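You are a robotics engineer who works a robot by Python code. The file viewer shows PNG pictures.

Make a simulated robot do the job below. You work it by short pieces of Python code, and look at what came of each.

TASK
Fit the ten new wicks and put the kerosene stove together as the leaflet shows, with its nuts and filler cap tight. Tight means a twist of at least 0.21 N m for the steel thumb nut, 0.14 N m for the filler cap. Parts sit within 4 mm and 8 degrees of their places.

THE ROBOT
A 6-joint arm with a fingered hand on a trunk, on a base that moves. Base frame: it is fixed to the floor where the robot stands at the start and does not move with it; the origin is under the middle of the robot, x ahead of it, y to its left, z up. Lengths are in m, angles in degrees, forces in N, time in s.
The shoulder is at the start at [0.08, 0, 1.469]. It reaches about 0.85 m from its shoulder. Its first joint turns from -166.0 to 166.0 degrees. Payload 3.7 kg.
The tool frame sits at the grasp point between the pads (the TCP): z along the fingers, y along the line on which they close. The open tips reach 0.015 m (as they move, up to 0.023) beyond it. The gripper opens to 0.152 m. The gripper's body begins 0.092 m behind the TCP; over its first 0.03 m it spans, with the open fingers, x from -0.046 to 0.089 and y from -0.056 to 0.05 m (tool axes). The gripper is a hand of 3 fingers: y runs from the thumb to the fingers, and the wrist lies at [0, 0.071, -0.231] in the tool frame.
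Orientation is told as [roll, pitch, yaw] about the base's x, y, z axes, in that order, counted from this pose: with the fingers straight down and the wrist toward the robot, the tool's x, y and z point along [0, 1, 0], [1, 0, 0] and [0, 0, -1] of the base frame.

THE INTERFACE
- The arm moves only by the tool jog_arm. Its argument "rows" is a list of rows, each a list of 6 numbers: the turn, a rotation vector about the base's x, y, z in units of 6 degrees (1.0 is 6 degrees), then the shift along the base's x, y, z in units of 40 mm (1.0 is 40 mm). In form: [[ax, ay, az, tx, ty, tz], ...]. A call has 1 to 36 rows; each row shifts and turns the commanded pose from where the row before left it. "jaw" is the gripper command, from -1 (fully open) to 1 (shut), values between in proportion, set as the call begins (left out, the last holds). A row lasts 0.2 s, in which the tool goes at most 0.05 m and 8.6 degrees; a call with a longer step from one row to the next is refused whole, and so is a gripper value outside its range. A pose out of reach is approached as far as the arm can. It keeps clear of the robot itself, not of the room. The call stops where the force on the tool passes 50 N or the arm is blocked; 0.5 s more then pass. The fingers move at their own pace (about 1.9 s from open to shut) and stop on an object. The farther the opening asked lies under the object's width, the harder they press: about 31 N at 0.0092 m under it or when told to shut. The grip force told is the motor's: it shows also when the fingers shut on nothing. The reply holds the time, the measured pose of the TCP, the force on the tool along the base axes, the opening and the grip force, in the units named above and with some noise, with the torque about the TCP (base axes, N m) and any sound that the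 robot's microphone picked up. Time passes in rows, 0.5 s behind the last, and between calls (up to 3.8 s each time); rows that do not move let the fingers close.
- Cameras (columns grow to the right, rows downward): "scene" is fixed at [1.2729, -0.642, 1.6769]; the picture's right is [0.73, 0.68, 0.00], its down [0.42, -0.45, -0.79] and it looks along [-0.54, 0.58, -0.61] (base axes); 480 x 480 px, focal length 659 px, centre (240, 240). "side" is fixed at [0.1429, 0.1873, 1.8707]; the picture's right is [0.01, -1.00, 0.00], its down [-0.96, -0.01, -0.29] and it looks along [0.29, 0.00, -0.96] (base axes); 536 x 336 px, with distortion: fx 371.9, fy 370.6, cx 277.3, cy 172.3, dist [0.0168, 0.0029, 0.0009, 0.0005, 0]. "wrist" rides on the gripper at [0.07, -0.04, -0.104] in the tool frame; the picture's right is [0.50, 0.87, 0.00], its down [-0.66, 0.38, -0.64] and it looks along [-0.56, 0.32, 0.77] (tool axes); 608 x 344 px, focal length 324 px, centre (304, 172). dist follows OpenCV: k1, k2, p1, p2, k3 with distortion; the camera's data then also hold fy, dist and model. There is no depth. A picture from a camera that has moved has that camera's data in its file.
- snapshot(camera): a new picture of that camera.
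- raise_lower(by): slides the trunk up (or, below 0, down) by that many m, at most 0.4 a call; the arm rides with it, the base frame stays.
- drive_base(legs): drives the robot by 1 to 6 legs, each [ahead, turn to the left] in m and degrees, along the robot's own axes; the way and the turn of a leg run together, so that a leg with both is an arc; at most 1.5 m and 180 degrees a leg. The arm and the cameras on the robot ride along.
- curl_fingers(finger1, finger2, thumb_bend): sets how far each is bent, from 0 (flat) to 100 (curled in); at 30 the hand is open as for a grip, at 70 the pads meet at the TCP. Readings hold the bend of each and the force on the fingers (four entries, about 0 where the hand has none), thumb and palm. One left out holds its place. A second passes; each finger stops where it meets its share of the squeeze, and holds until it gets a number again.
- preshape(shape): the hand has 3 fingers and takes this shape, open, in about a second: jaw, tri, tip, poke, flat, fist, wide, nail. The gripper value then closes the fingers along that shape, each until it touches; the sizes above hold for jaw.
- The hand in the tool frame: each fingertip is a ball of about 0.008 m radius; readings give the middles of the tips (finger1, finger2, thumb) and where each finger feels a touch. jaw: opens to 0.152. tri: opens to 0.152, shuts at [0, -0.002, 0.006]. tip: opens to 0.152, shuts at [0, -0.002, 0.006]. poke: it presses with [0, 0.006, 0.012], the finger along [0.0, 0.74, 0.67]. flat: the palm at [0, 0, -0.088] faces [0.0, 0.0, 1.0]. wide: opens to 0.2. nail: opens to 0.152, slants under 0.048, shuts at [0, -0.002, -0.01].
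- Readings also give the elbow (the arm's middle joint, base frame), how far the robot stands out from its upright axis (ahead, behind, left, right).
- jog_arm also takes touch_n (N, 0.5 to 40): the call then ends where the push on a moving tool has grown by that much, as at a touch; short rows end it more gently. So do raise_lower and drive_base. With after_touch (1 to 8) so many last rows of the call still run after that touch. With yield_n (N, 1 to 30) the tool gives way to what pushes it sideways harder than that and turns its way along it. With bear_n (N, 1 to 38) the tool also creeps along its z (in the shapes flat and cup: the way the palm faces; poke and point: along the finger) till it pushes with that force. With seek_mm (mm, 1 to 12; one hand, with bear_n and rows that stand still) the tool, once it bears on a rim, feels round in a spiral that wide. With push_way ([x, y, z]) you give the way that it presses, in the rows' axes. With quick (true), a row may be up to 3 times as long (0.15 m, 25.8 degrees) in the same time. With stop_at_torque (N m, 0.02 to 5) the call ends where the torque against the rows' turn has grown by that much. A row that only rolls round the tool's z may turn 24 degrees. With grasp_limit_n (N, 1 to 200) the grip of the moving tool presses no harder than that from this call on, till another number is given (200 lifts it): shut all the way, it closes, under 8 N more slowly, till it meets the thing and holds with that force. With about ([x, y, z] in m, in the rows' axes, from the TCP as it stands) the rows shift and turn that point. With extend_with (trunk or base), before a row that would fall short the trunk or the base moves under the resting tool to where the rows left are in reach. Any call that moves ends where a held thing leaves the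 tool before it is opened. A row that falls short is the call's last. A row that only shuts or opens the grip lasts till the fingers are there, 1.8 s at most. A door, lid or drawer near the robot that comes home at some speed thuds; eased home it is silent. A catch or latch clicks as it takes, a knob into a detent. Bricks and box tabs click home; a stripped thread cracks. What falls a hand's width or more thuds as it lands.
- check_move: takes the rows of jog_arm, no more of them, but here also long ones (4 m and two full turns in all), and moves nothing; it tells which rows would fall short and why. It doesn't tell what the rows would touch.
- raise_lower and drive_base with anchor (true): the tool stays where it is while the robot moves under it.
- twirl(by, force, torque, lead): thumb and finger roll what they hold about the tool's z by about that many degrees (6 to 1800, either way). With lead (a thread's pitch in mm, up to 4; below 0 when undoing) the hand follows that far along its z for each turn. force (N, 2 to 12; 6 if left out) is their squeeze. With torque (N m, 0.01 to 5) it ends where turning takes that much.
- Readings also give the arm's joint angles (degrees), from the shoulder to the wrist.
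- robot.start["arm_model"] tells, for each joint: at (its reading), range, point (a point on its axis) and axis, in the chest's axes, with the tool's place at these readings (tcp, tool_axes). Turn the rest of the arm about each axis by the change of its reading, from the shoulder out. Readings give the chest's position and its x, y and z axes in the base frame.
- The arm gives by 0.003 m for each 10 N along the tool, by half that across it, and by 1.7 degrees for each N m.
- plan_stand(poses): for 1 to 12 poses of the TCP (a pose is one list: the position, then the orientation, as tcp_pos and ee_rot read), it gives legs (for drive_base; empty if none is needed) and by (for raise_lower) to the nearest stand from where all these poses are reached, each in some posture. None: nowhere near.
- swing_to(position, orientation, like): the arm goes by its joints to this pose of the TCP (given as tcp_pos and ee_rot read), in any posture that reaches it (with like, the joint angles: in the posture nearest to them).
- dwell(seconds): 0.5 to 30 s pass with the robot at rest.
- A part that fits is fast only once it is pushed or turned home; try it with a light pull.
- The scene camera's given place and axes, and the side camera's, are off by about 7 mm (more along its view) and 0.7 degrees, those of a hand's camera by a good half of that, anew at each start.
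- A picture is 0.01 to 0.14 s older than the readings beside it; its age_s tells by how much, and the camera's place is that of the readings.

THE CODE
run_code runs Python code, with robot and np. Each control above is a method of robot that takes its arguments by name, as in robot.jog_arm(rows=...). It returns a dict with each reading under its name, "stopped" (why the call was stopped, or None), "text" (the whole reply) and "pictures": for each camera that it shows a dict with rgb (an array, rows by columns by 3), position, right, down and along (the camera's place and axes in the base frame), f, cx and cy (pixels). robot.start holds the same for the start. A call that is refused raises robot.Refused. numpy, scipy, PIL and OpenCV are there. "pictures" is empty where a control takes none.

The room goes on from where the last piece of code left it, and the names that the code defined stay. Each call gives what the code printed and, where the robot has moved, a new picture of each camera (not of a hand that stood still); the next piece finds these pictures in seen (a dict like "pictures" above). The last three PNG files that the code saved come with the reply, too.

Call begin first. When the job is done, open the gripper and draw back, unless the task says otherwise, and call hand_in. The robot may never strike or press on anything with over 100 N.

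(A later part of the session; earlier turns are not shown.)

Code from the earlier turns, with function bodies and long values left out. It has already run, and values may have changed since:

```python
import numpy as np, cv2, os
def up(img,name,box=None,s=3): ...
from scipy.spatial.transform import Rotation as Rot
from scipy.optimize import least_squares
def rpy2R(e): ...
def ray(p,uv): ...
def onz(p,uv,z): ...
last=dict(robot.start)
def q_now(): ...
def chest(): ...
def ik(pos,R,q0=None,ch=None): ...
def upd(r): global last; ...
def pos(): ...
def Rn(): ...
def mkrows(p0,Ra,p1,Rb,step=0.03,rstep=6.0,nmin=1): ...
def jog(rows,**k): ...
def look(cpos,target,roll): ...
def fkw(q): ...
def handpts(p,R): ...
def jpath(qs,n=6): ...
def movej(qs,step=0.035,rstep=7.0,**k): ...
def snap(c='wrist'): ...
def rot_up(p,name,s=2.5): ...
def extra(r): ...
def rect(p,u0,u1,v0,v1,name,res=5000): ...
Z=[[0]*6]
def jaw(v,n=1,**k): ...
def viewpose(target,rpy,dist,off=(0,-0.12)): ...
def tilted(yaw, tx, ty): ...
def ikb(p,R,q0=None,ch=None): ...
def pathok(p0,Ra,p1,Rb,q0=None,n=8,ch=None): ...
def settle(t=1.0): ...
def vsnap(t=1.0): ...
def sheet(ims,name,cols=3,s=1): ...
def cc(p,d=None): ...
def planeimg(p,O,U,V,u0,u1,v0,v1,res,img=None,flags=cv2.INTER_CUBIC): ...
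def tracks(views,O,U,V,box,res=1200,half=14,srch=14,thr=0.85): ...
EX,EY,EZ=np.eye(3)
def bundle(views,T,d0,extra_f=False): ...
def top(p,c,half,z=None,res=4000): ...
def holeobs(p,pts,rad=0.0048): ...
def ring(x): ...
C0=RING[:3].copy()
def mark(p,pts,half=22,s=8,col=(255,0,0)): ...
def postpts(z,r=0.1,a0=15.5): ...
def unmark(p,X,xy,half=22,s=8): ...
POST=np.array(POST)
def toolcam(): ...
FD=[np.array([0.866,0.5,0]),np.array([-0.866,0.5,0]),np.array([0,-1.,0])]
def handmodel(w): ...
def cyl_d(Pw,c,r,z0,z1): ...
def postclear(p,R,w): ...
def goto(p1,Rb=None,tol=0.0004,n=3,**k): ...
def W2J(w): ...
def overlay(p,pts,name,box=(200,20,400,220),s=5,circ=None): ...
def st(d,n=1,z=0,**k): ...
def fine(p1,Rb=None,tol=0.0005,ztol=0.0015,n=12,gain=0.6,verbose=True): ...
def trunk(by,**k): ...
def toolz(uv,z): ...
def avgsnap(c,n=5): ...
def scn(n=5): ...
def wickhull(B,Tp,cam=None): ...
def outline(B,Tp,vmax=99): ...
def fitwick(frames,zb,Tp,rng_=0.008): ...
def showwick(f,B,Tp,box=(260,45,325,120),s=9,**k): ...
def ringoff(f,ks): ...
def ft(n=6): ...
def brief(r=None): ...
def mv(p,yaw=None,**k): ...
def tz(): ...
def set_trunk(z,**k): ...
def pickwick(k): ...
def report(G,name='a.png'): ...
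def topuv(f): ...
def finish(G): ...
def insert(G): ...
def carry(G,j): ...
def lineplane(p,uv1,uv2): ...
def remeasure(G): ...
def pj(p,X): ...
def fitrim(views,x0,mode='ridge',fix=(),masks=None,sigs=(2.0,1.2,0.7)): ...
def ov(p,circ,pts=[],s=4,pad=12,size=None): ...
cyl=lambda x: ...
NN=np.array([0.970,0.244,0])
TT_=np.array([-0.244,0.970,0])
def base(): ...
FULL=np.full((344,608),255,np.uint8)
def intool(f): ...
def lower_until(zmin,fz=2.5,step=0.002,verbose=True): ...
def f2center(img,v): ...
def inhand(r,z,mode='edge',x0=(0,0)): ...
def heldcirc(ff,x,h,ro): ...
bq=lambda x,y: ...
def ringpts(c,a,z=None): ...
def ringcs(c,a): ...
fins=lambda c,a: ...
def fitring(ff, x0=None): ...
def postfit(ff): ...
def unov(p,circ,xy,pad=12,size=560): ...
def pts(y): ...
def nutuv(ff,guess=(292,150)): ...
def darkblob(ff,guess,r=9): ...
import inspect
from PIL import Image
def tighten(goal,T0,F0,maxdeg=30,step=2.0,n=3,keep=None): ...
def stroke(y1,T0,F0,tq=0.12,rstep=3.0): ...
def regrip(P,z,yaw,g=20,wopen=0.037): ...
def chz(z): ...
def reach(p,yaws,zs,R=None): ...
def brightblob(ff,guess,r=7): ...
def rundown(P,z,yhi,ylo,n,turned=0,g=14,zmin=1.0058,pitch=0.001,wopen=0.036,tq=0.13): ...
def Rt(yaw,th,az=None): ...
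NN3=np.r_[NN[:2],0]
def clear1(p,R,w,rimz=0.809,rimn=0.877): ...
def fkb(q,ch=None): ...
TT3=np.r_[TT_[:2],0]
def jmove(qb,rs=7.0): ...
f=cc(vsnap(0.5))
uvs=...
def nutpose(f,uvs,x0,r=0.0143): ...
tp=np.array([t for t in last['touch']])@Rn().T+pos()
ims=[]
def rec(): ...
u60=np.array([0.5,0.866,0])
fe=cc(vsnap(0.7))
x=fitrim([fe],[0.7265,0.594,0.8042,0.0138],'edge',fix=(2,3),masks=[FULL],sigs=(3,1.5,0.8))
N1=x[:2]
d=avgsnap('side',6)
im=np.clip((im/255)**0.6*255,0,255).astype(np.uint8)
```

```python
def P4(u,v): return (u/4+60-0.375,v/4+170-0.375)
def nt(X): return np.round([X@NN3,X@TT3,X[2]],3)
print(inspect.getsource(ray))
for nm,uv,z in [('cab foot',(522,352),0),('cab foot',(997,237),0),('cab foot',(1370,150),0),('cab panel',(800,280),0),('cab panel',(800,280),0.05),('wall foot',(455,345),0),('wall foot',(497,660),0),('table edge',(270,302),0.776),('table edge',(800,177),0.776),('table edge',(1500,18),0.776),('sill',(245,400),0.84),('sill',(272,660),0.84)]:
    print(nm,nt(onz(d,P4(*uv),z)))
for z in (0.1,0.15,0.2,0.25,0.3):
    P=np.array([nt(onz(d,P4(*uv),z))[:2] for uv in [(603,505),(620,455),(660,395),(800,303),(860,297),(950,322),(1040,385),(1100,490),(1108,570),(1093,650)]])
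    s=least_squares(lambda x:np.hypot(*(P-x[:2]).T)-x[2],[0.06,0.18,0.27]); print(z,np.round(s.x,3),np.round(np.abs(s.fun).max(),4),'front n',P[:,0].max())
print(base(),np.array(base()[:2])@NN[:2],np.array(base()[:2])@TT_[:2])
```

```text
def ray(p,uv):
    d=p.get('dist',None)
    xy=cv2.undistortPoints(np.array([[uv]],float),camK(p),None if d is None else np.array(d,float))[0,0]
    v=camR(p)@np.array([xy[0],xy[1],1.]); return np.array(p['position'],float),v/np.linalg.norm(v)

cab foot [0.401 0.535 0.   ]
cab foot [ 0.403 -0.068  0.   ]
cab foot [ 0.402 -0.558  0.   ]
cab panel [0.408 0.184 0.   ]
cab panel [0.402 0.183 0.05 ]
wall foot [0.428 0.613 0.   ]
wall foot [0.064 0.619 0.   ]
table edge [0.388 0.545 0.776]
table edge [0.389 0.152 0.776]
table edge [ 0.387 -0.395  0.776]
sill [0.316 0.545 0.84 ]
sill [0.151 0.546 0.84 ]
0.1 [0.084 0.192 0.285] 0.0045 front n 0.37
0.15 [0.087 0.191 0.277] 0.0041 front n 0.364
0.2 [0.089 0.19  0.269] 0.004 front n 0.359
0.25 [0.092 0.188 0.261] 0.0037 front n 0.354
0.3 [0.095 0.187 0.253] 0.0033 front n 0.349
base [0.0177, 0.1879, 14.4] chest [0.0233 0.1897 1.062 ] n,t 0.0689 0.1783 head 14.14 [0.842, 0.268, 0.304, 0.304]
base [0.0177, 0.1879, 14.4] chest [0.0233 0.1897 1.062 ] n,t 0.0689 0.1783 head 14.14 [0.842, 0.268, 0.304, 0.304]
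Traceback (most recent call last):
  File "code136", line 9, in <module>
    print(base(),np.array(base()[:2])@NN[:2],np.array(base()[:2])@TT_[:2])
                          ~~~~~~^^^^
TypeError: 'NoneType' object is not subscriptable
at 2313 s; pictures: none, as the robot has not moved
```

```python
def chat(n,t,head,z):
    c=np.r_[n*NN[:2]+t*TT_[:2],z]; h=np.radians(head); return c,np.array([[np.cos(h),-np.sin(h),0],[np.sin(h),np.cos(h),0],[0,0,1]])
def search(n,t,head,yaws,N=N1):
    ch=chat(n,t,head,1.03); sh=ch[0]+0.079*ch[1][:,0]; az=np.degrees(np.arctan2(*(N-sh[:2])[::-1]))
    print('stand',n,t,head,'d %.3f az %.1f'%(np.linalg.norm(N-sh[:2]),az))
    for yaw in yaws:
        for th in np.arange(0,24,0.5):
            R=Rt(yaw,th,az); p=np.r_[N,0]-0.006*R[:,2]*[1,1,0]
            tips=np.array([0.022*d+0.006*EZ for d in FD])@R.T; p[2]=0.7985-tips[:,2].min()
            q0=np.array([head-az,76,25,-15 if yaw<az+180 else 15,-55,-150 if yaw<az+180 else 150.])
            q,e=ik(p,R,q0,ch)
            if e<1e-3 and q[2]>20:
                print('  ',yaw,'tilt',th,np.round(q),'tips above top',np.round((tips[:,2]+p[2]-0.8045)*1000,1),'rim clear shut/open',np.round([clear1(p,R,w,0.81)[0]*1000 for w in (0.027,0.034)],1)); break
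search(0.069,0.178,14,[240,254])
search(0.093,0.185,28,[235,240,245,250,254])
search(0.093,0.24,26,[235,240,245,250,254])
search(0.093,0.29,24,[235,240,245,250,254,150,160])
```

```text
stand 0.069 0.178 14 d 0.737 az 31.4
   240 tilt 18.0 [-14.  79.  21.  27. -50. 137.] tips above top [-0.4 -6.   5.8] rim clear shut/open [1.7 0.2]
   254 tilt 21.0 [-13.  78.  22.  37. -55. 119.] tips above top [ 3.2 -6.   7.3] rim clear shut/open [4.9 3.7]
stand 0.093 0.185 28 d 0.708 az 29.9
   235 tilt 10.0 [  1.  79.  24.  21. -58. 147.] tips above top [-3.2 -6.   0.6] rim clear shut/open [-3.6 -5.1]
   240 tilt 10.5 [  1.  80.  20.  25. -58. 140.] tips above top [-2.5 -6.   0.9] rim clear shut/open [-1.8 -3.4]
   245 tilt 11.5 [  2.  80.  21.  28. -60. 134.] tips above top [-1.6 -6.   1.6] rim clear shut/open [ 0.2 -1.2]
   250 tilt 12.5 [  2.  80.  21.  32. -61. 127.] tips above top [-0.7 -6.   2.1] rim clear shut/open [2.4 1.1]
   254 tilt 13.5 [  3.  80.  22.  34. -63. 123.] tips above top [ 0.2 -6.   2.6] rim clear shut/open [2.9 1.7]
stand 0.093 0.24 26 d 0.695 az 25.8
   235 tilt 7.0 [  3.  81.  20.  24. -61. 142.] tips above top [-3.7 -6.  -1.4] rim clear shut/open [-5.2 -6.8]
   240 tilt 8.0 [  4.  80.  22.  27. -63. 137.] tips above top [-3.  -6.  -0.7] rim clear shut/open [-3.3 -4.7]
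   245 tilt 9.0 [  4.  80.  21.  30. -65. 131.] tips above top [-2.2 -6.  -0.1] rim clear shut/open [-1.1 -2.4]
   250 tilt 10.5 [  5.  79.  25.  32. -68. 126.] tips above top [-1.2 -6.   0.7] rim clear shut/open [1.4 0.2]
   254 tilt 11.0 [  5.  81.  20.  35. -67. 120.] tips above top [-0.6 -6.   0.9] rim clear shut/open [2.2 1.1]
stand 0.093 0.29 24 d 0.687 az 21.9
   235 tilt 6.0 [  6.  79.  25.  25. -66. 140.] tips above top [-3.8 -6.  -2. ] rim clear shut/open [-6.  -7.2]
   240 tilt 6.5 [  6.  81.  20.  29. -66. 133.] tips above top [-3.3 -6.  -1.7] rim clear shut/open [-4.3 -5.4]
   245 tilt 8.0 [  7.  79.  24.  31. -69. 128.] tips above top [-2.4 -6.  -0.8] rim clear shut/open [-1.8 -2.9]
   250 tilt 9.0 [  7.  80.  23.  34. -70. 122.] tips above top [-1.6 -6.  -0.3] rim clear shut/open [ 0.5 -0.6]
   254 tilt 10.0 [  7.  80.  22.  36. -72. 118.] tips above top [-0.8 -6.   0.1] rim clear shut/open [2.  0.9]
   150 tilt 10.0 [  -3.   80.   22.  -36.  -72. -118.] tips above top [-6.  -0.8  0.1] rim clear shut/open [-3.  -4.8]
   160 tilt 7.5 [  -2.   80.   22.  -31.  -68. -129.] tips above top [-6.  -2.7 -1.1] rim clear shut/open [-6.6 -8.6]
at 2313 s; pictures: none, as the robot has not moved
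```

```python
trunk(0.08); mv([0.62,0.52,0.93],Rt(238,0)); trunk(0.18)
upd(robot.raise_lower(by=1.47-tz(),anchor=True))
mv([0.58,0.28,1.11],222); brief(); base()
def drive(*legs):
    r=upd(robot.drive_base(legs=[[float(a),float(b)] for a,b in legs])); 
    print([l for l in extra(r) if not l.startswith(('touch:','mean force'))],r['stopped']); base()
drive((-0.15,0))
drive((0,21.5))
```

```text
t 2323.9 pos [0.5794, 0.2809, 1.1094] rot [0.3, 0.0, -137.8] F [0.0, -0.6, 0.0] T [-0.01, 0.01, -0.02] w 0.0417 g 0.1 q [11, 31, 100, 24, -97, 151]
base [0.0177, 0.1879, 14.4] chest [0.0222 0.1895 1.4673] n,t 0.0678 0.1784 head 14.14 [0.657, 0.268, 0.304, 0.304]
[] None
base [-0.1261, 0.1533, 14.2] chest [-0.1249  0.1519  1.4673] n,t -0.0841 0.1778 head 14.1 [0.655, 0.268, 0.304, 0.304]
[] None
base [-0.1238, 0.155, 35.6] chest [-0.1226  0.1519  1.4673] n,t -0.0819 0.1773 head 35.39 [0.657, 0.268, 0.304, 0.304]
at 2328 s; pictures: scene, wrist, side
```

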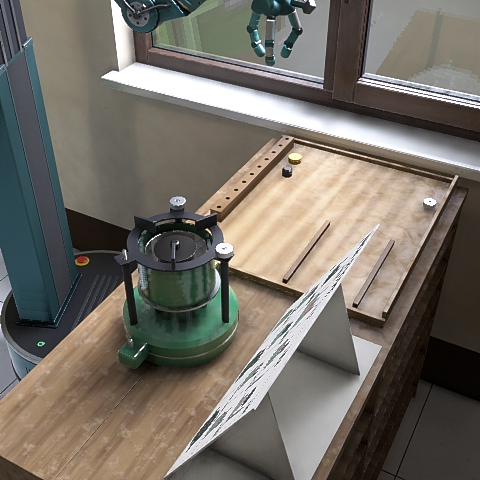

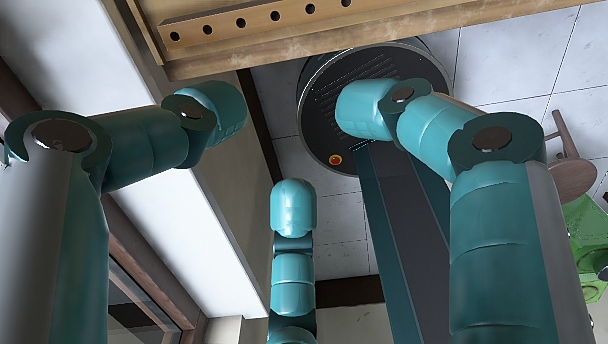

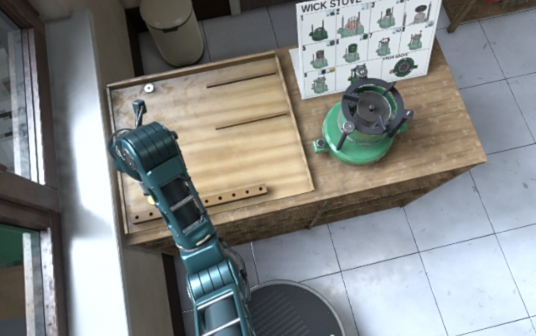

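```python
def bnt():
    c,R=chest(); return c[:2]@NN[:2],c[:2]@TT_[:2],np.degrees(np.arctan2(R[1,0],R[0,0]))
drive((0.145,0))
n,t,h=bnt(); L=(0.090-n)/np.cos(np.radians(h-14.1)); print(L)
drive((L,0))
drive((0,-9))
brief()
d=avgsnap('side',4); im=d['rgb'].astype(float); im=np.clip((im/255)**0.6*255,0,255).astype(np.uint8)
up(im,'d.png',(60,170,440,336),4)
```

```text
[] None
base [-0.0081, 0.2364, 35.5] chest [-0.0033  0.2386  1.4675] n,t 0.055 0.2322 head 35.46 [0.66, 0.268, 0.304, 0.304]
0.037561687268555445
[] None
base [0.028, 0.2613, 35.2] chest [0.0281 0.2608 1.4675] n,t 0.0909 0.2461 head 35.39 [0.66, 0.268, 0.304, 0.304]
[] None
base [0.0265, 0.2599, 26.5] chest [0.0253 0.2606 1.4675] n,t 0.0881 0.2466 head 26.51 [0.658, 0.268, 0.304, 0.304]
t 2332.1 pos [0.5507, 0.4677, 1.1086] rot [0.5, 0.1, -125.4] F [0.2, -0.6, 0.2] T [0.02, 0.03, 0.0] w 0.0417 g 0.0 q [11, 31, 100, 24, -97, 151]
at 2332 s; pictures: scene, wrist, side, d.png
```

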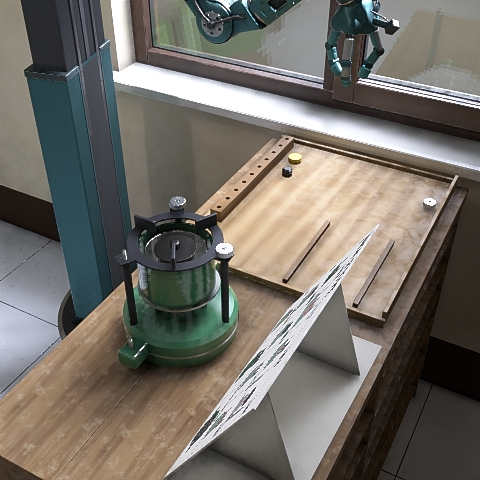

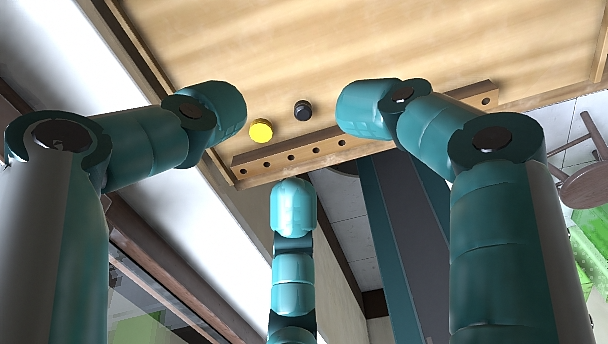

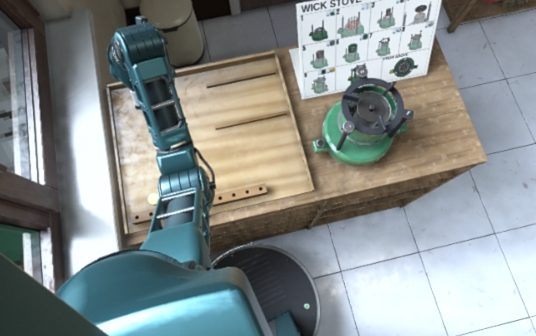

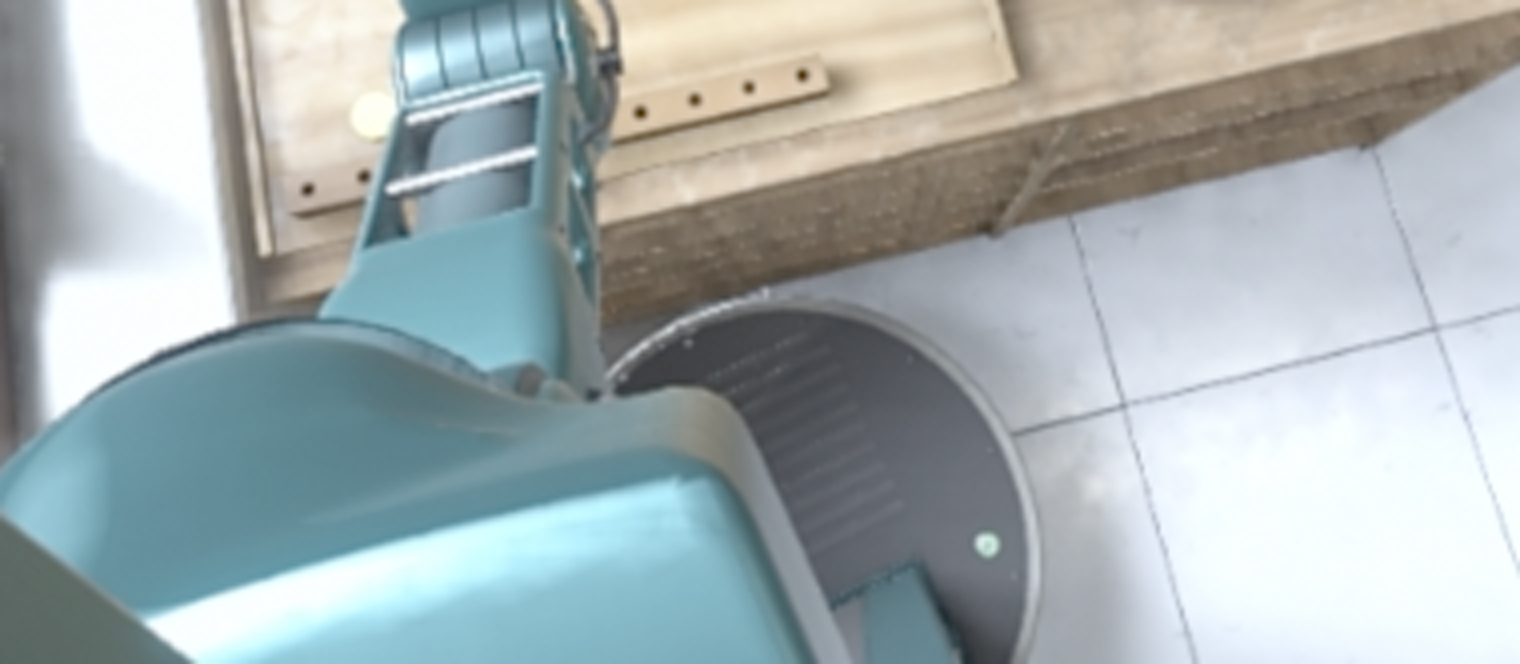

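```python
search(0.0885,0.2466,26.5,[250,252,254])
trunk(-0.18); upd(robot.raise_lower(by=1.15-tz(),anchor=True)); brief()
R1=Rt(253,11.5,25.3)
mv([0.69,0.574,0.925],R1); trunk(-0.03); mv([0.715,0.586,0.895],R1); trunk(-0.05)
pt=np.r_[N1-0.006*R1[:2,2]-0.001*NN[:2],0.845]
mv(pt,R1); fine(pt,R1); brief(); print(tz())
fe=cc(vsnap(0.7)); x=fitrim([fe],[*N1,0.8042,0.0138],'edge',fix=(2,3),masks=[FULL],sigs=(3,1.5,0.8)); print(x)
Image.fromarray(ov(fe,[(x[:3],x[3])],[x[:3]],size=400)).save('k.png')
```

```text
stand 0.0885 0.2466 26.5 d 0.698 az 25.1
   250 tilt 11.0 [  6.  81.  20.  33. -65. 123.] tips above top [-0.9 -6.   1. ] rim clear shut/open [1.7 0.4]
   252 tilt 11.5 [  6.  81.  21.  34. -66. 121.] tips above top [-0.5 -6.   1.3] rim clear shut/open [2.7 1.4]
   254 tilt 12.0 [  6.  80.  21.  35. -67. 119.] tips above top [-0.  -6.   1.5] rim clear shut/open [2.6 1.6]
t 2337.2 pos [0.5512, 0.4667, 0.9285] rot [0.4, 0.1, -125.4] F [0.5, -0.1, -0.6] T [-0.03, -0.02, 0.02] w 0.0417 g 0.0 q [11, 45, 105, 26, -114, 159] out of reach, approached as far as the arm can: row 1
  fine err [-0.1 -0.3 -1. ] it 1
t 2343.1 pos [0.7265, 0.5914, 0.844] rot [8.7, 7.8, -106.2] F [0.6, 0.1, -0.3] T [-0.02, 0.0, -0.01] w 0.0417 g 0.1 q [6, 78, 21, 36, -65, 118]
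1.0912
[0.7275 0.5927 0.8042 0.0138]
at 2344 s; pictures: scene, wrist, side, k.png
```

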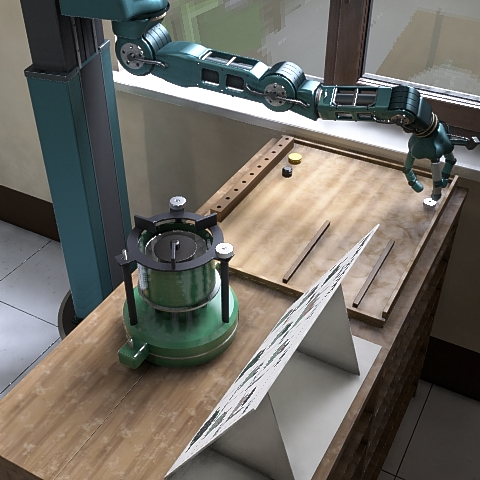

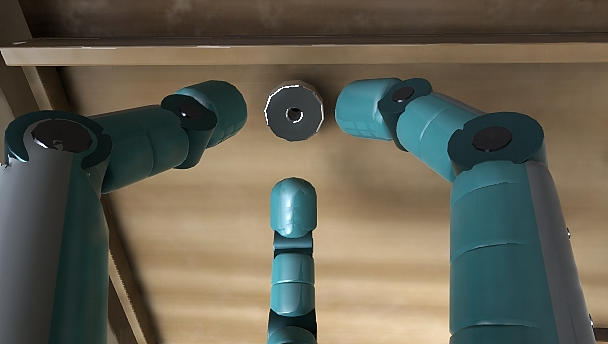

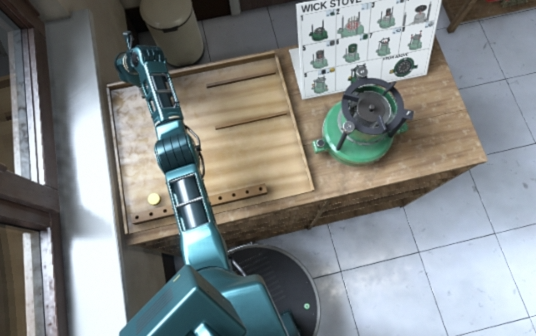

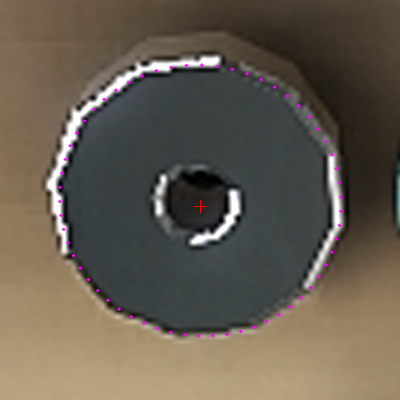

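```python
N1=x[:2]
jog(Z*2,jaw=W2J(0.035))
pt=np.r_[N1-0.006*R1[:2,2]-0.0005*NN[:2],0.844]; fine(pt,R1)
trunk(0.822-pos()[2]); 
fe=cc(vsnap(0.7)); x=fitrim([fe],[*N1,0.8042,0.0138],'edge',fix=(2,3),masks=[FULL],sigs=(1.5,0.8)); print(x,x[:2]-(pos()+0.006*Rn()[:,2])[:2])
hit=lower_until(0.806,fz=1.0,step=0.0015); print(hit,last.get('touch'),last['finger forces'])
fe=cc(vsnap(0.5)); x=fitrim([fe],[*N1,0.8042,0.0138],'edge',fix=(2,3),masks=[FULL],sigs=(1.5,0.8)); print(x,x[:2]-(pos()+0.006*Rn()[:,2])[:2])
print('tips',np.round(np.array(last['fingertips'])@Rn().T+pos(),4))
up(fe['rgb'],'w.png',(180,50,420,250),4)
```

```text
fine err [ 0.5  0.9 -0.5] it 12
[0.7276 0.5922 0.8042 0.0138] [-0.0007 -0.0003]
    [0.7262 0.5914 0.8206] [-0.07  0.22  0.42] [0.02, -0.04, 0.02]
    [0.7258 0.5913 0.8205] [-0.5   0.24  0.12] [0.02, 0.02, 0.01]
    [0.7267 0.5916 0.8192] [0.24 0.   0.11] [-0.01, 0.0, 0.02]
    [0.727  0.591  0.8163] [-0.13  0.1   0.23] [-0.03, 0.03, -0.01]
    [0.7279 0.5919 0.8168] [-0.09  0.07  0.03] [0.05, -0.05, -0.02]
    [0.7261 0.5919 0.8136] [-0.47  0.58  0.13] [0.0, 0.01, -0.02]
    [0.7269 0.5919 0.8119] [-0.15 -0.07  0.03] [-0.03, 0.01, -0.02]
    [0.727  0.5915 0.8112] [-0.05 -0.28  0.22] [-0.02, 0.01, 0.03]
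    [0.7267 0.5916 0.8098] [ 0.06 -0.04  0.15] [0.01, 0.03, -0.01]
    [0.7262 0.5915 0.8088] [-0.08  0.38  0.62] [0.01, 0.0, 0.04]
    [0.7272 0.5915 0.807 ] [0.39 0.43 2.41] [-0.03, 0.0, -0.01]
True [None, [-0.0166, 0.0151, 0.015], None] [0.0, 2.1, 0.0, 0.0, 0.0, 0.0]
[0.7279 0.5927 0.8042 0.0138] [-0.0004  0.0007]
tips [[0.7456 0.5737 0.8027]
 [0.7049 0.5878 0.7966]
 [0.7346 0.6165 0.8043]]
at 2370 s; pictures: scene, wrist, side, w.png
```

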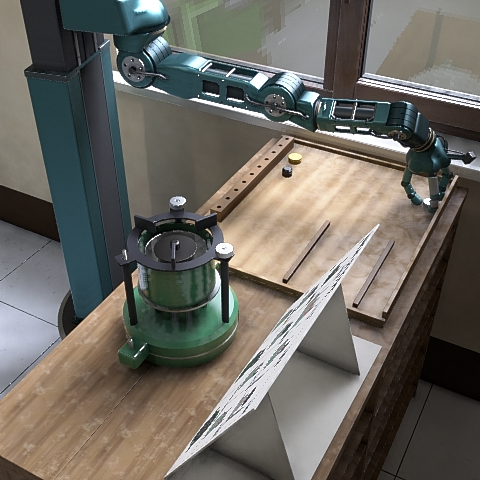

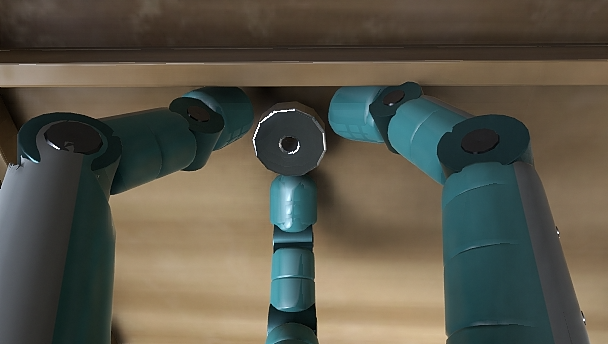

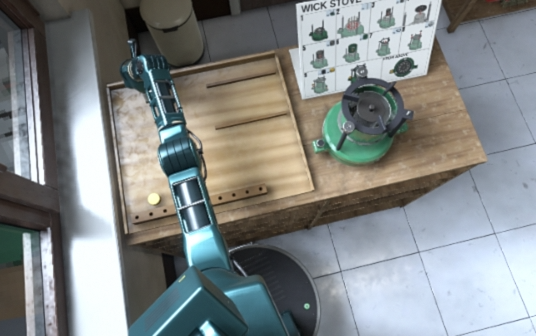

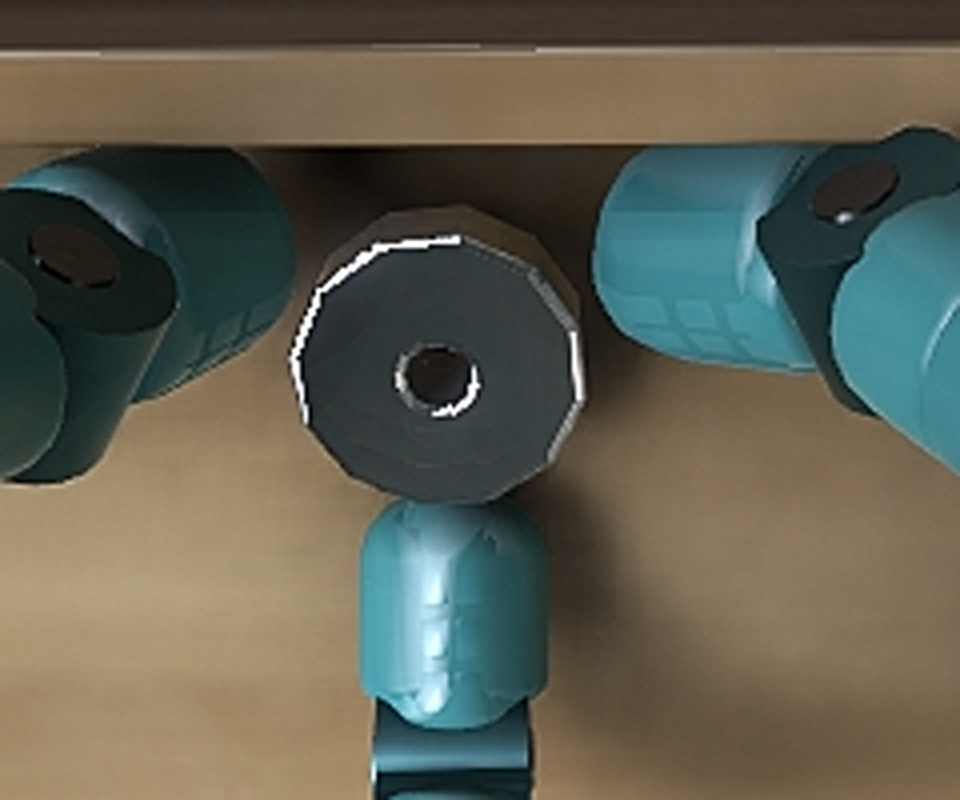

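```python
f0=fe
jog(Z*2,jaw=W2J(0.029),grasp_limit_n=6); settle(0.5); f1=vsnap(0.5); print(last['gripper_width'],last['finger forces'],last.get('touch'))
jog(Z*4,jaw=1.0,grasp_limit_n=6); settle(0.7); brief(); print(last['finger forces'],last.get('touch'))
f2=vsnap(0.5)
sheet([f['rgb'][80:210,220:370] for f in (f0,f1,f2)],'k.png',3,3)
```

```text
0.0316 [2.5, 2.6, 0.1, 0.0, 1.9, 0.0] [[0.0123, 0.0083, 0.0048], [-0.0114, 0.0074, 0.0059], [-0.0019, -0.0162, 0.0058]]
t 2373.1 pos [0.7274, 0.5923, 0.8062] rot [8.6, 7.8, -106.2] F [-0.28, -0.3, 0.06] T [0.02, 0.0, 0.04] w 0.0316 g 3.9 q [6, 79, 18, 36, -63, 117]
[2.4, 2.3, 0.1, 0.0, 1.9, 0.0] [[0.012, 0.0079, 0.0049], [-0.0116, 0.0067, 0.0052], [-0.002, -0.0157, 0.006]]
at 2374 s; pictures: scene, wrist, side, k.png
```

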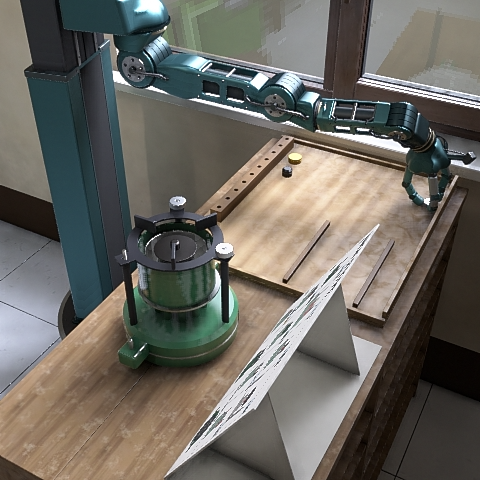

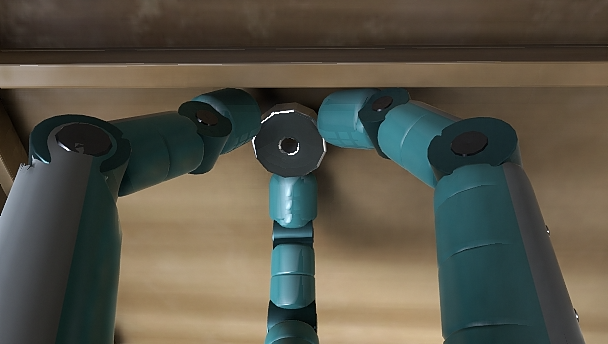

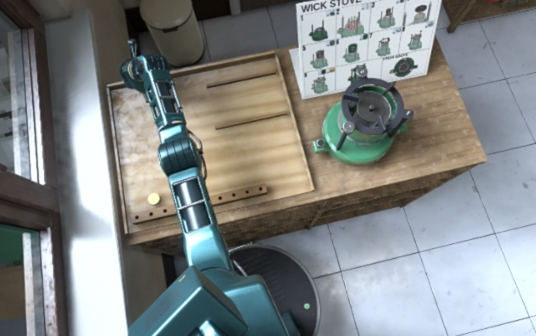

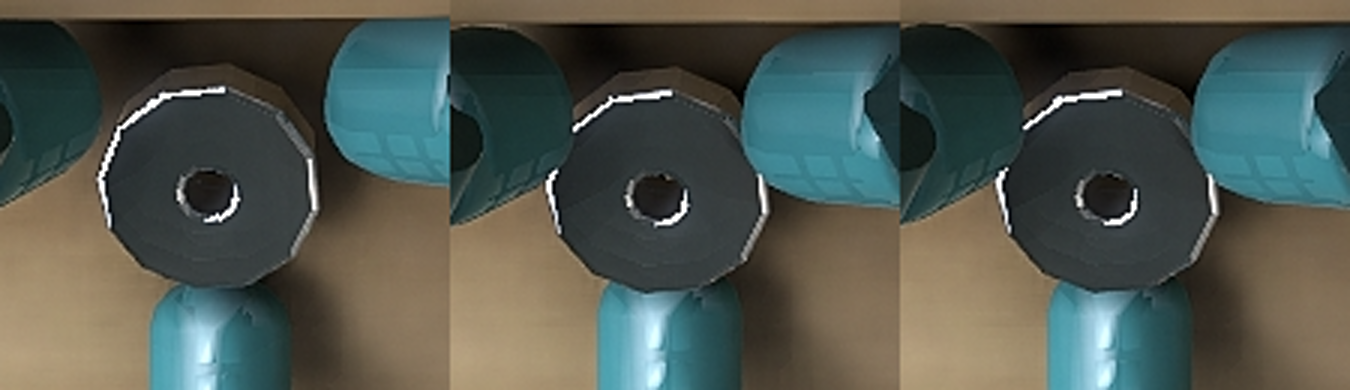

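```python
jog(Z*3,jaw=1.0,grasp_limit_n=10); settle(0.5); f0=vsnap(0.5); print(last['gripper_width'],last['finger forces'],last.get('touch'))
trunk(0.004); trunk(0.005); f1=vsnap(0.5); print(last['gripper_width'],last['finger forces'],last.get('touch')); brief()
mv([0.69,0.575,0.82],Rn(),step=0.01)
mv([0.635,0.525,0.822],Rn(),step=0.015); f2=vsnap(0.5); brief(); print(last['finger forces'],last.get('touch'),last['elbow'])
sheet([f['rgb'][80:210,220:370] for f in (f0,f1,f2)],'k.png',3,3)
```

```text
0.0301 [4.5, 4.6, 0.1, 0.0, 4.0, 0.0] [[0.0118, 0.0074, 0.0045], [-0.0125, 0.0067, 0.0061], [-0.0016, -0.016, 0.0056]]
0.0301 [4.4, 4.3, 0.0, 0.0, 3.7, 0.1] [[0.0111, 0.0089, 0.0045], [-0.012, 0.0065, 0.0057], [-0.002, -0.0161, 0.0057]]
t 2377.9 pos [0.7266, 0.5925, 0.815] rot [8.7, 7.8, -106.2] F [-0.15, -0.35, -0.52] T [-0.01, -0.05, 0.0] w 0.0301 g 6.7 q [6, 79, 17, 36, -62, 117]
t 2381.4 pos [0.6347, 0.5264, 0.8213] rot [8.6, 7.6, -106.4] F [-0.17, -0.07, -0.53] T [0.06, 0.03, -0.06] w 0.0299 g 6.7 q [10, 51, 84, 34, -97, 137]
[4.2, 4.5, 0.1, 0.1, 4.3, 0.1] [[0.0119, 0.0078, 0.0043], [-0.0123, 0.0068, 0.0056], [-0.0026, -0.0158, 0.0058]] [0.3716, 0.378, 0.8805]
at 2381 s; pictures: scene, wrist, side, k.png
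```

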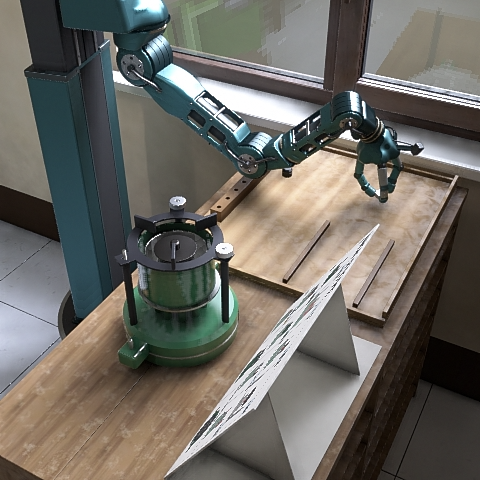

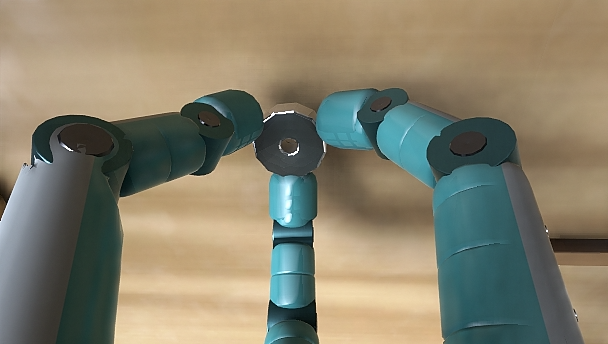

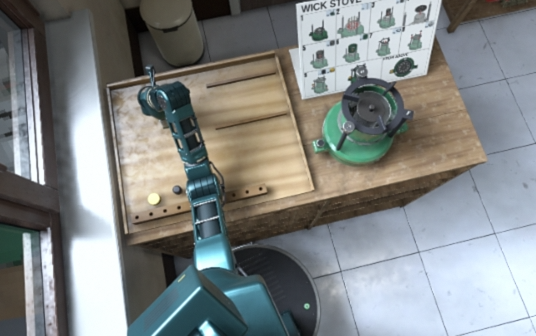

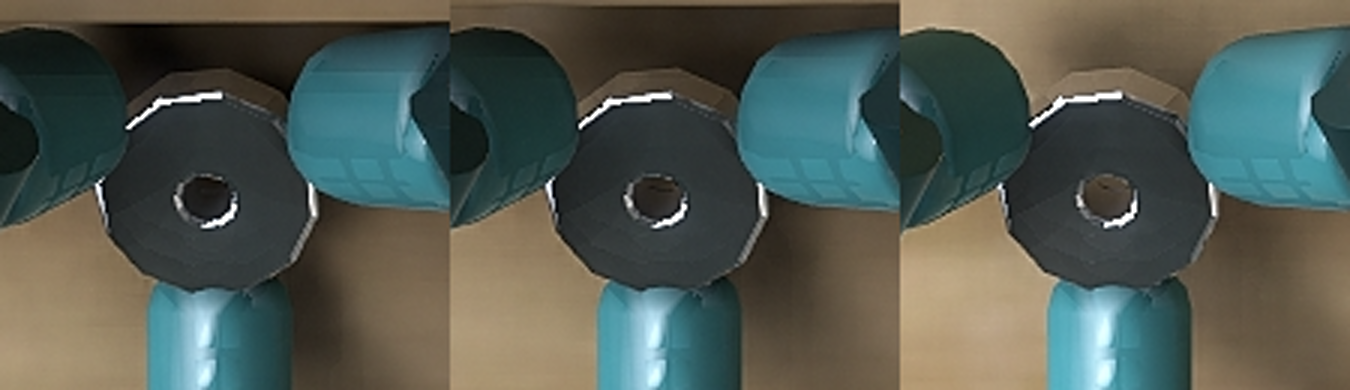

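```python
Rk=Rn().copy()
trunk(0.012)
upd(robot.raise_lower(by=0.13,anchor=True)); brief(); print(last['elbow'],tz())
fine([0.635,0.526,0.822],R1)
trunk(-0.008)
hit=lower_until(0.803,fz=0.9,step=0.0015); print(hit,last.get('touch'),last['finger forces'])
f0=vsnap(0.5)
sheet([f['rgb'][80:210,220:370] for f in (f2,f0)],'k.png',2,3)
```

```text
t 2385.0 pos [0.6352, 0.525, 0.8341] rot [8.6, 7.6, -106.4] F [0.1, 0.5, -0.6] T [0.03, 0.02, -0.04] w 0.0294 g 6.9 q [10, 40, 75, 34, -80, 126]
[0.3326, 0.3671, 0.9705] 1.2101
  fine err [ 0.  -0.1  0.2] it 8
    [0.6355 0.5262 0.8129] [-0.08  0.28  0.12] [-0.02, 0.0, -0.04]
    [0.6365 0.5267 0.8114] [-0.12 -0.05  0.04] [-0.01, 0.0, 0.0]
    [0.6367 0.5267 0.8088] [0.24 0.2  0.25] [0.01, -0.02, 0.01]
    [0.6367 0.5257 0.8079] [0.38 0.23 0.11] [0.03, -0.01, 0.06]
    [0.6352 0.5261 0.8075] [ 0.18 -0.01  1.55] [-0.01, 0.03, 0.02]
True [[0.0122, 0.0079, 0.0053], [-0.0116, 0.0069, 0.0057], [-0.0022, -0.0158, 0.0067]] [4.4, 5.3, 0.0, 0.0, 4.6, 0.1]
at 2402 s; pictures: scene, wrist, side, k.png
```

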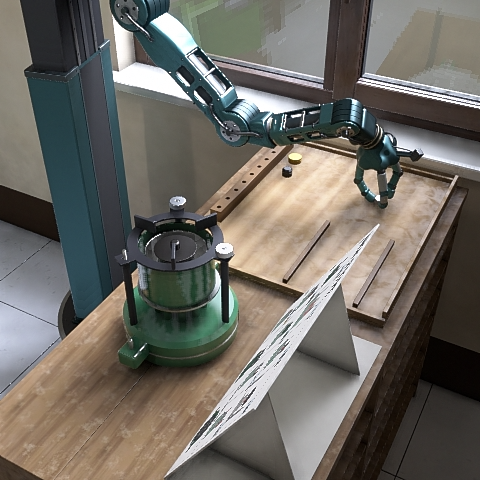

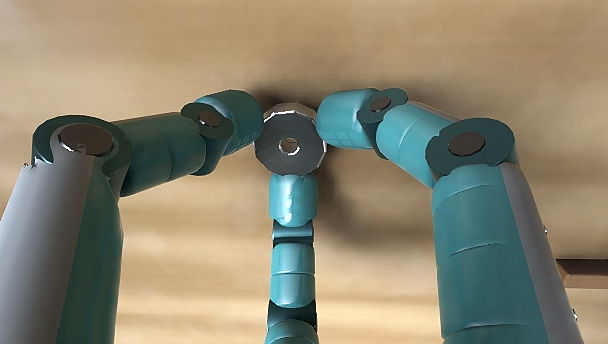

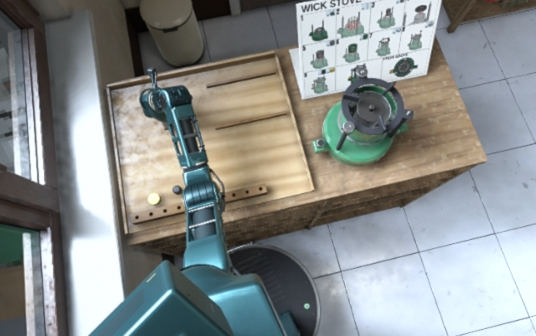

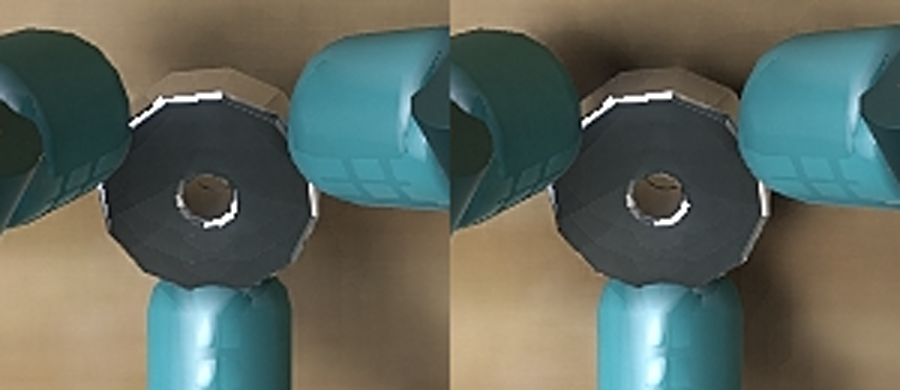

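```python
jog(Z*2,jaw=W2J(0.035)); trunk(0.003); jog(Z*2,jaw=W2J(0.042)); trunk(0.035)
mv([0.6365,0.527,0.85],245); fine([0.6365,0.527,0.85],rpy2R([0,0,245])); brief(); print(last['elbow'])
f=cc(vsnap(1.0)); x=fitrim([f],[0.6365,0.527,0.8042,0.0138],'edge',fix=(2,3),masks=[FULL],sigs=(3,1.5,0.8)); print(x); N1=x[:2]
Image.fromarray(ov(f,[(x[:3],x[3])],[x[:3]],size=400)).save('k.png')
```

```text
fine err [ 0.2  0.2 -0.3] it 2
t 2407.7 pos [0.6367, 0.5272, 0.8497] rot [0.2, 0.0, -115.1] F [0.5, -0.1, -0.6] T [0.01, 0.02, 0.01] w 0.0437 g 0.0 q [8, 48, 60, 28, -80, 136]
[0.359, 0.3802, 1.0298]
[0.638  0.5269 0.8042 0.0138]
at 2409 s; pictures: scene, wrist, side, k.png
```

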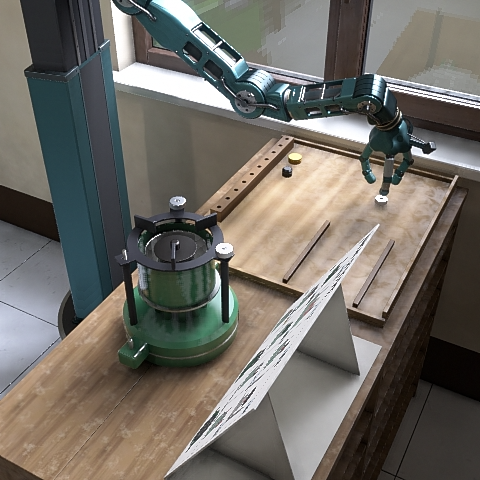

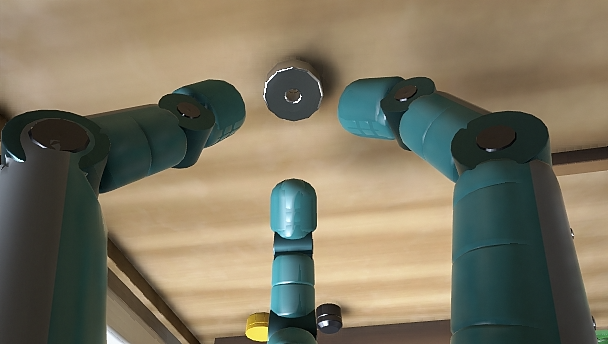

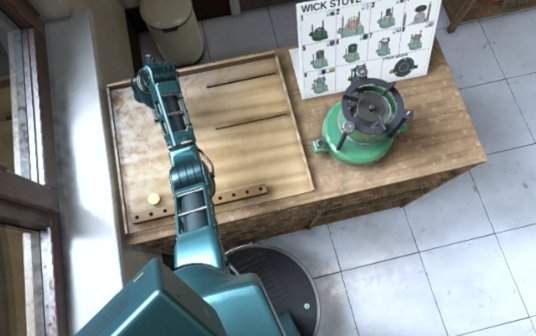

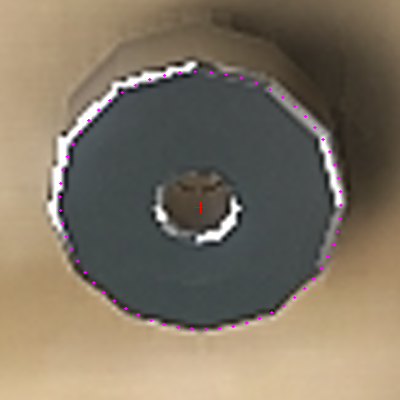

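```python
fine([*N1,0.85],rpy2R([0,0,245]))
trunk(0.816-pos()[2]); settle(0.6); fine([*N1,0.816],rpy2R([0,0,245])); 
trunk(0.8058-pos()[2]); settle(0.7); brief(); print(last.get('touch'))
f0=vsnap(0.5)
jog(Z*3,jaw=1.0,grasp_limit_n=12); settle(0.7); brief(); print(last['finger forces'],last.get('touch'))
f1=vsnap(0.5)
trunk(0.01); trunk(0.03); 
ff,x=inhand(0.0138,0.0015); HO=x[:2].copy()
sheet([f['rgb'][90:210,230:360] for f in (f0,f1,ff)],'k.png',3,3)
```

```text
fine err [ 0.1  0.1 -0.4] it 2
  fine err [ 0.2  0.  -0.6] it 4
t 2414.6 pos [0.636, 0.5273, 0.8068] rot [0.2, 0.0, -115.1] F [0.14, -0.33, -0.05] T [0.0, -0.01, -0.01] w 0.0437 g 0.0 q [8, 48, 60, 28, -80, 136]
None
t 2417.4 pos [0.6358, 0.5264, 0.8075] rot [0.2, 0.0, -115.1] F [-0.09, 0.0, -0.13] T [0.01, 0.0, 0.0] w 0.0263 g 8.5 q [8, 48, 60, 28, -80, 135]
[6.9, 6.4, 0.0, 0.0, 6.9, 0.0] [[0.0128, 0.0078, 0.0058], [-0.0133, 0.0058, 0.0051], [-0.0008, -0.0141, 0.0061]]
inhand [0.0005 0.0001 0.0029 0.0138] 0.0264 [7.0, 6.5, 0.1, 0.0, 7.0, 0.0]
at 2420 s; pictures: scene, wrist, side, k.png
```

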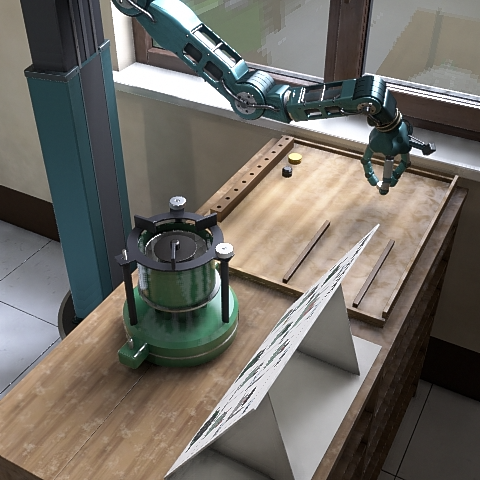

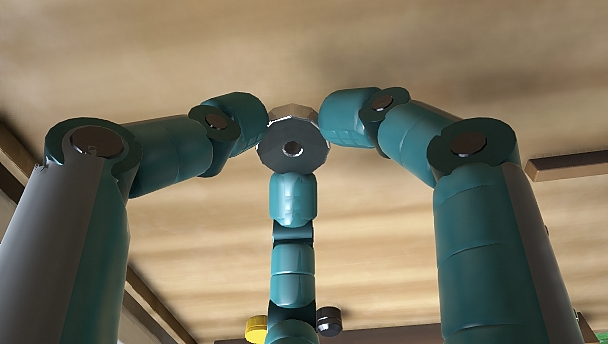

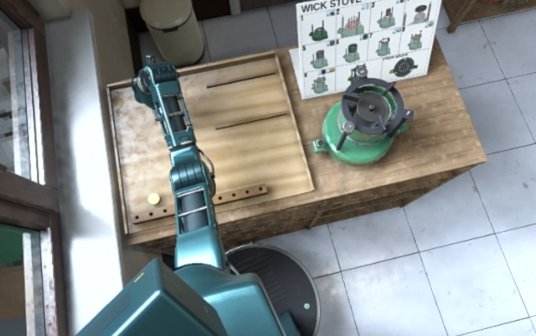

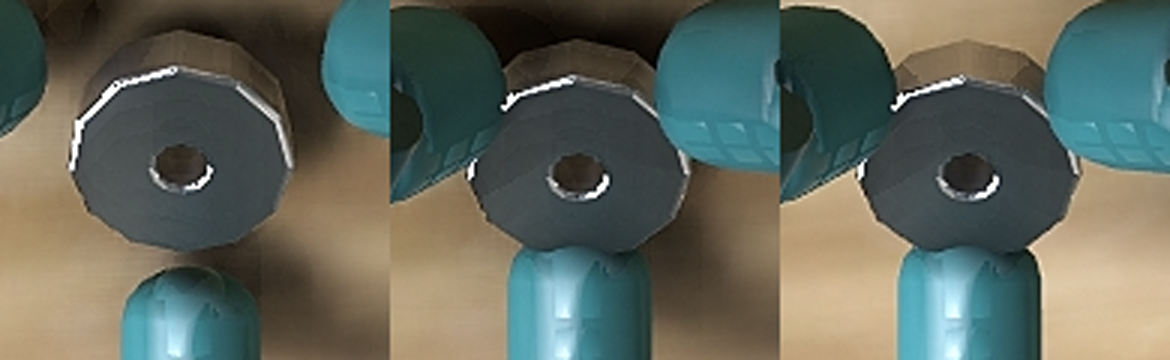

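```python
trunk(0.235); mv([0.60,0.38,1.085],222); brief(); print(tz())
drive((0,-42)); brief()
q=q_now()
for z in [1.30,1.33,1.36,1.39]:
    s=''
    for y in [148,152,160,180,195,205,215]:
        qq,e=ik(np.array([0.5574,-0.1574,1.006]),rpy2R([0,0,y]),np.array([25,55,55,25,-90,140.]),chz(z)); s+=' %d:%s'%(y,np.round(qq).astype(int).tolist() if e<1e-3 else 'x%.3f'%e)
    print(z,s)
```

```text
t 2425.6 pos [0.5991, 0.38, 1.085] rot [0.0, -0.1, -138.2] F [-0.4, -0.8, -0.3] T [0.0, 0.02, -0.01] w 0.0262 g 8.2 q [22, 33, 91, 23, -90, 150]
1.4642
[] None
base [0.022, 0.2592, -15.8] chest [0.0251 0.2586 1.4642] n,t 0.0874 0.2447 head -15.85 [0.65, 0.268, 0.304, 0.304]
t 2428.6 pos [0.5312, -0.0392, 1.085] rot [0.0, -0.2, 179.5] F [0.0, 0.4, -1.7] T [0.01, 0.02, 0.02] w 0.0265 g 8.5 q [22, 33, 91, 23, -90, 150]
1.3  148:[26, 53, 70, 6, -83, 172] 152:[27, 53, 69, 9, -84, 168] 160:[28, 54, 68, 15, -85, 160] 180:[30, 57, 62, 27, -88, 141] 195:[31, 60, 54, 34, -92, 127] 205:[31, 63, 48, 38, -95, 117] 215:[32, 67, 39, 40, -97, 106]
1.33  148:[26, 51, 68, 6, -79, 171] 152:[27, 51, 67, 9, -80, 167] 160:[28, 52, 66, 15, -80, 159] 180:[30, 55, 60, 27, -85, 139] 195:[31, 58, 52, 34, -89, 124] 205:[31, 61, 45, 38, -91, 114] 215:[32, 66, 35, 40, -93, 103]
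1.36  148:[26, 49, 65, 7, -75, 171] 152:[27, 49, 65, 10, -75, 166] 160:[28, 50, 63, 15, -76, 158] 180:[30, 53, 57, 28, -80, 137] 195:[31, 57, 49, 35, -85, 121] 205:[31, 60, 41, 38, -87, 111] 215:[32, 66, 28, 40, -88, 98]
1.39  148:[26, 47, 62, 7, -70, 170] 152:[27, 47, 61, 10, -70, 165] 160:[28, 48, 60, 16, -71, 156] 180:[30, 52, 53, 28, -76, 134] 195:[31, 56, 44, 35, -80, 118] 205:[31, 60, 34, 38, -82, 107] 215:x0.007
at 2429 s; pictures: scene, wrist, side
```

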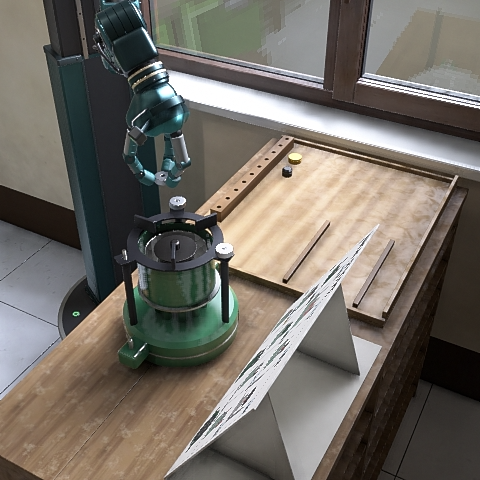

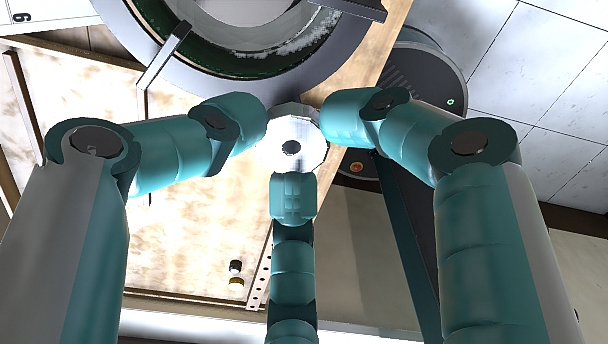

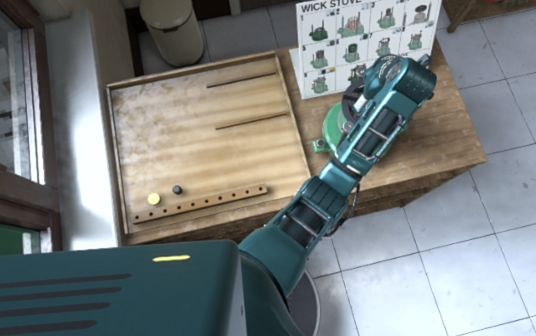

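```python
mv([0.5574,-0.1574,1.085],185); upd(robot.raise_lower(by=1.41-tz(),anchor=True))
trunk(1.063-pos()[2]); fine([0.5574,-0.1574,1.063],rpy2R([0,0,185])); brief(); print(tz(),last['elbow'])
f=cc(vsnap(1.0)); fB1=f
overlay(f,[np.r_[p[:2],1.004] for p in POST]+[np.r_[POST[2][:2],0.987]],'w.png',(200,20,400,200),5,circ=[(np.r_[C0[:2],0.987],0.082)]);
```

```text
fine err [-1.3 -0.4  1.2] it 12
t 2443.6 pos [0.5561, -0.1578, 1.0642] rot [0.2, 0.0, -175.0] F [0.5, -0.1, -1.4] T [0.03, -0.01, -0.02] w 0.0257 g 8.3 q [30, 55, 58, 30, -86, 134]
1.3897 [0.3109, 0.0208, 1.2239]
at 2445 s; pictures: scene, wrist, side, w.png
```

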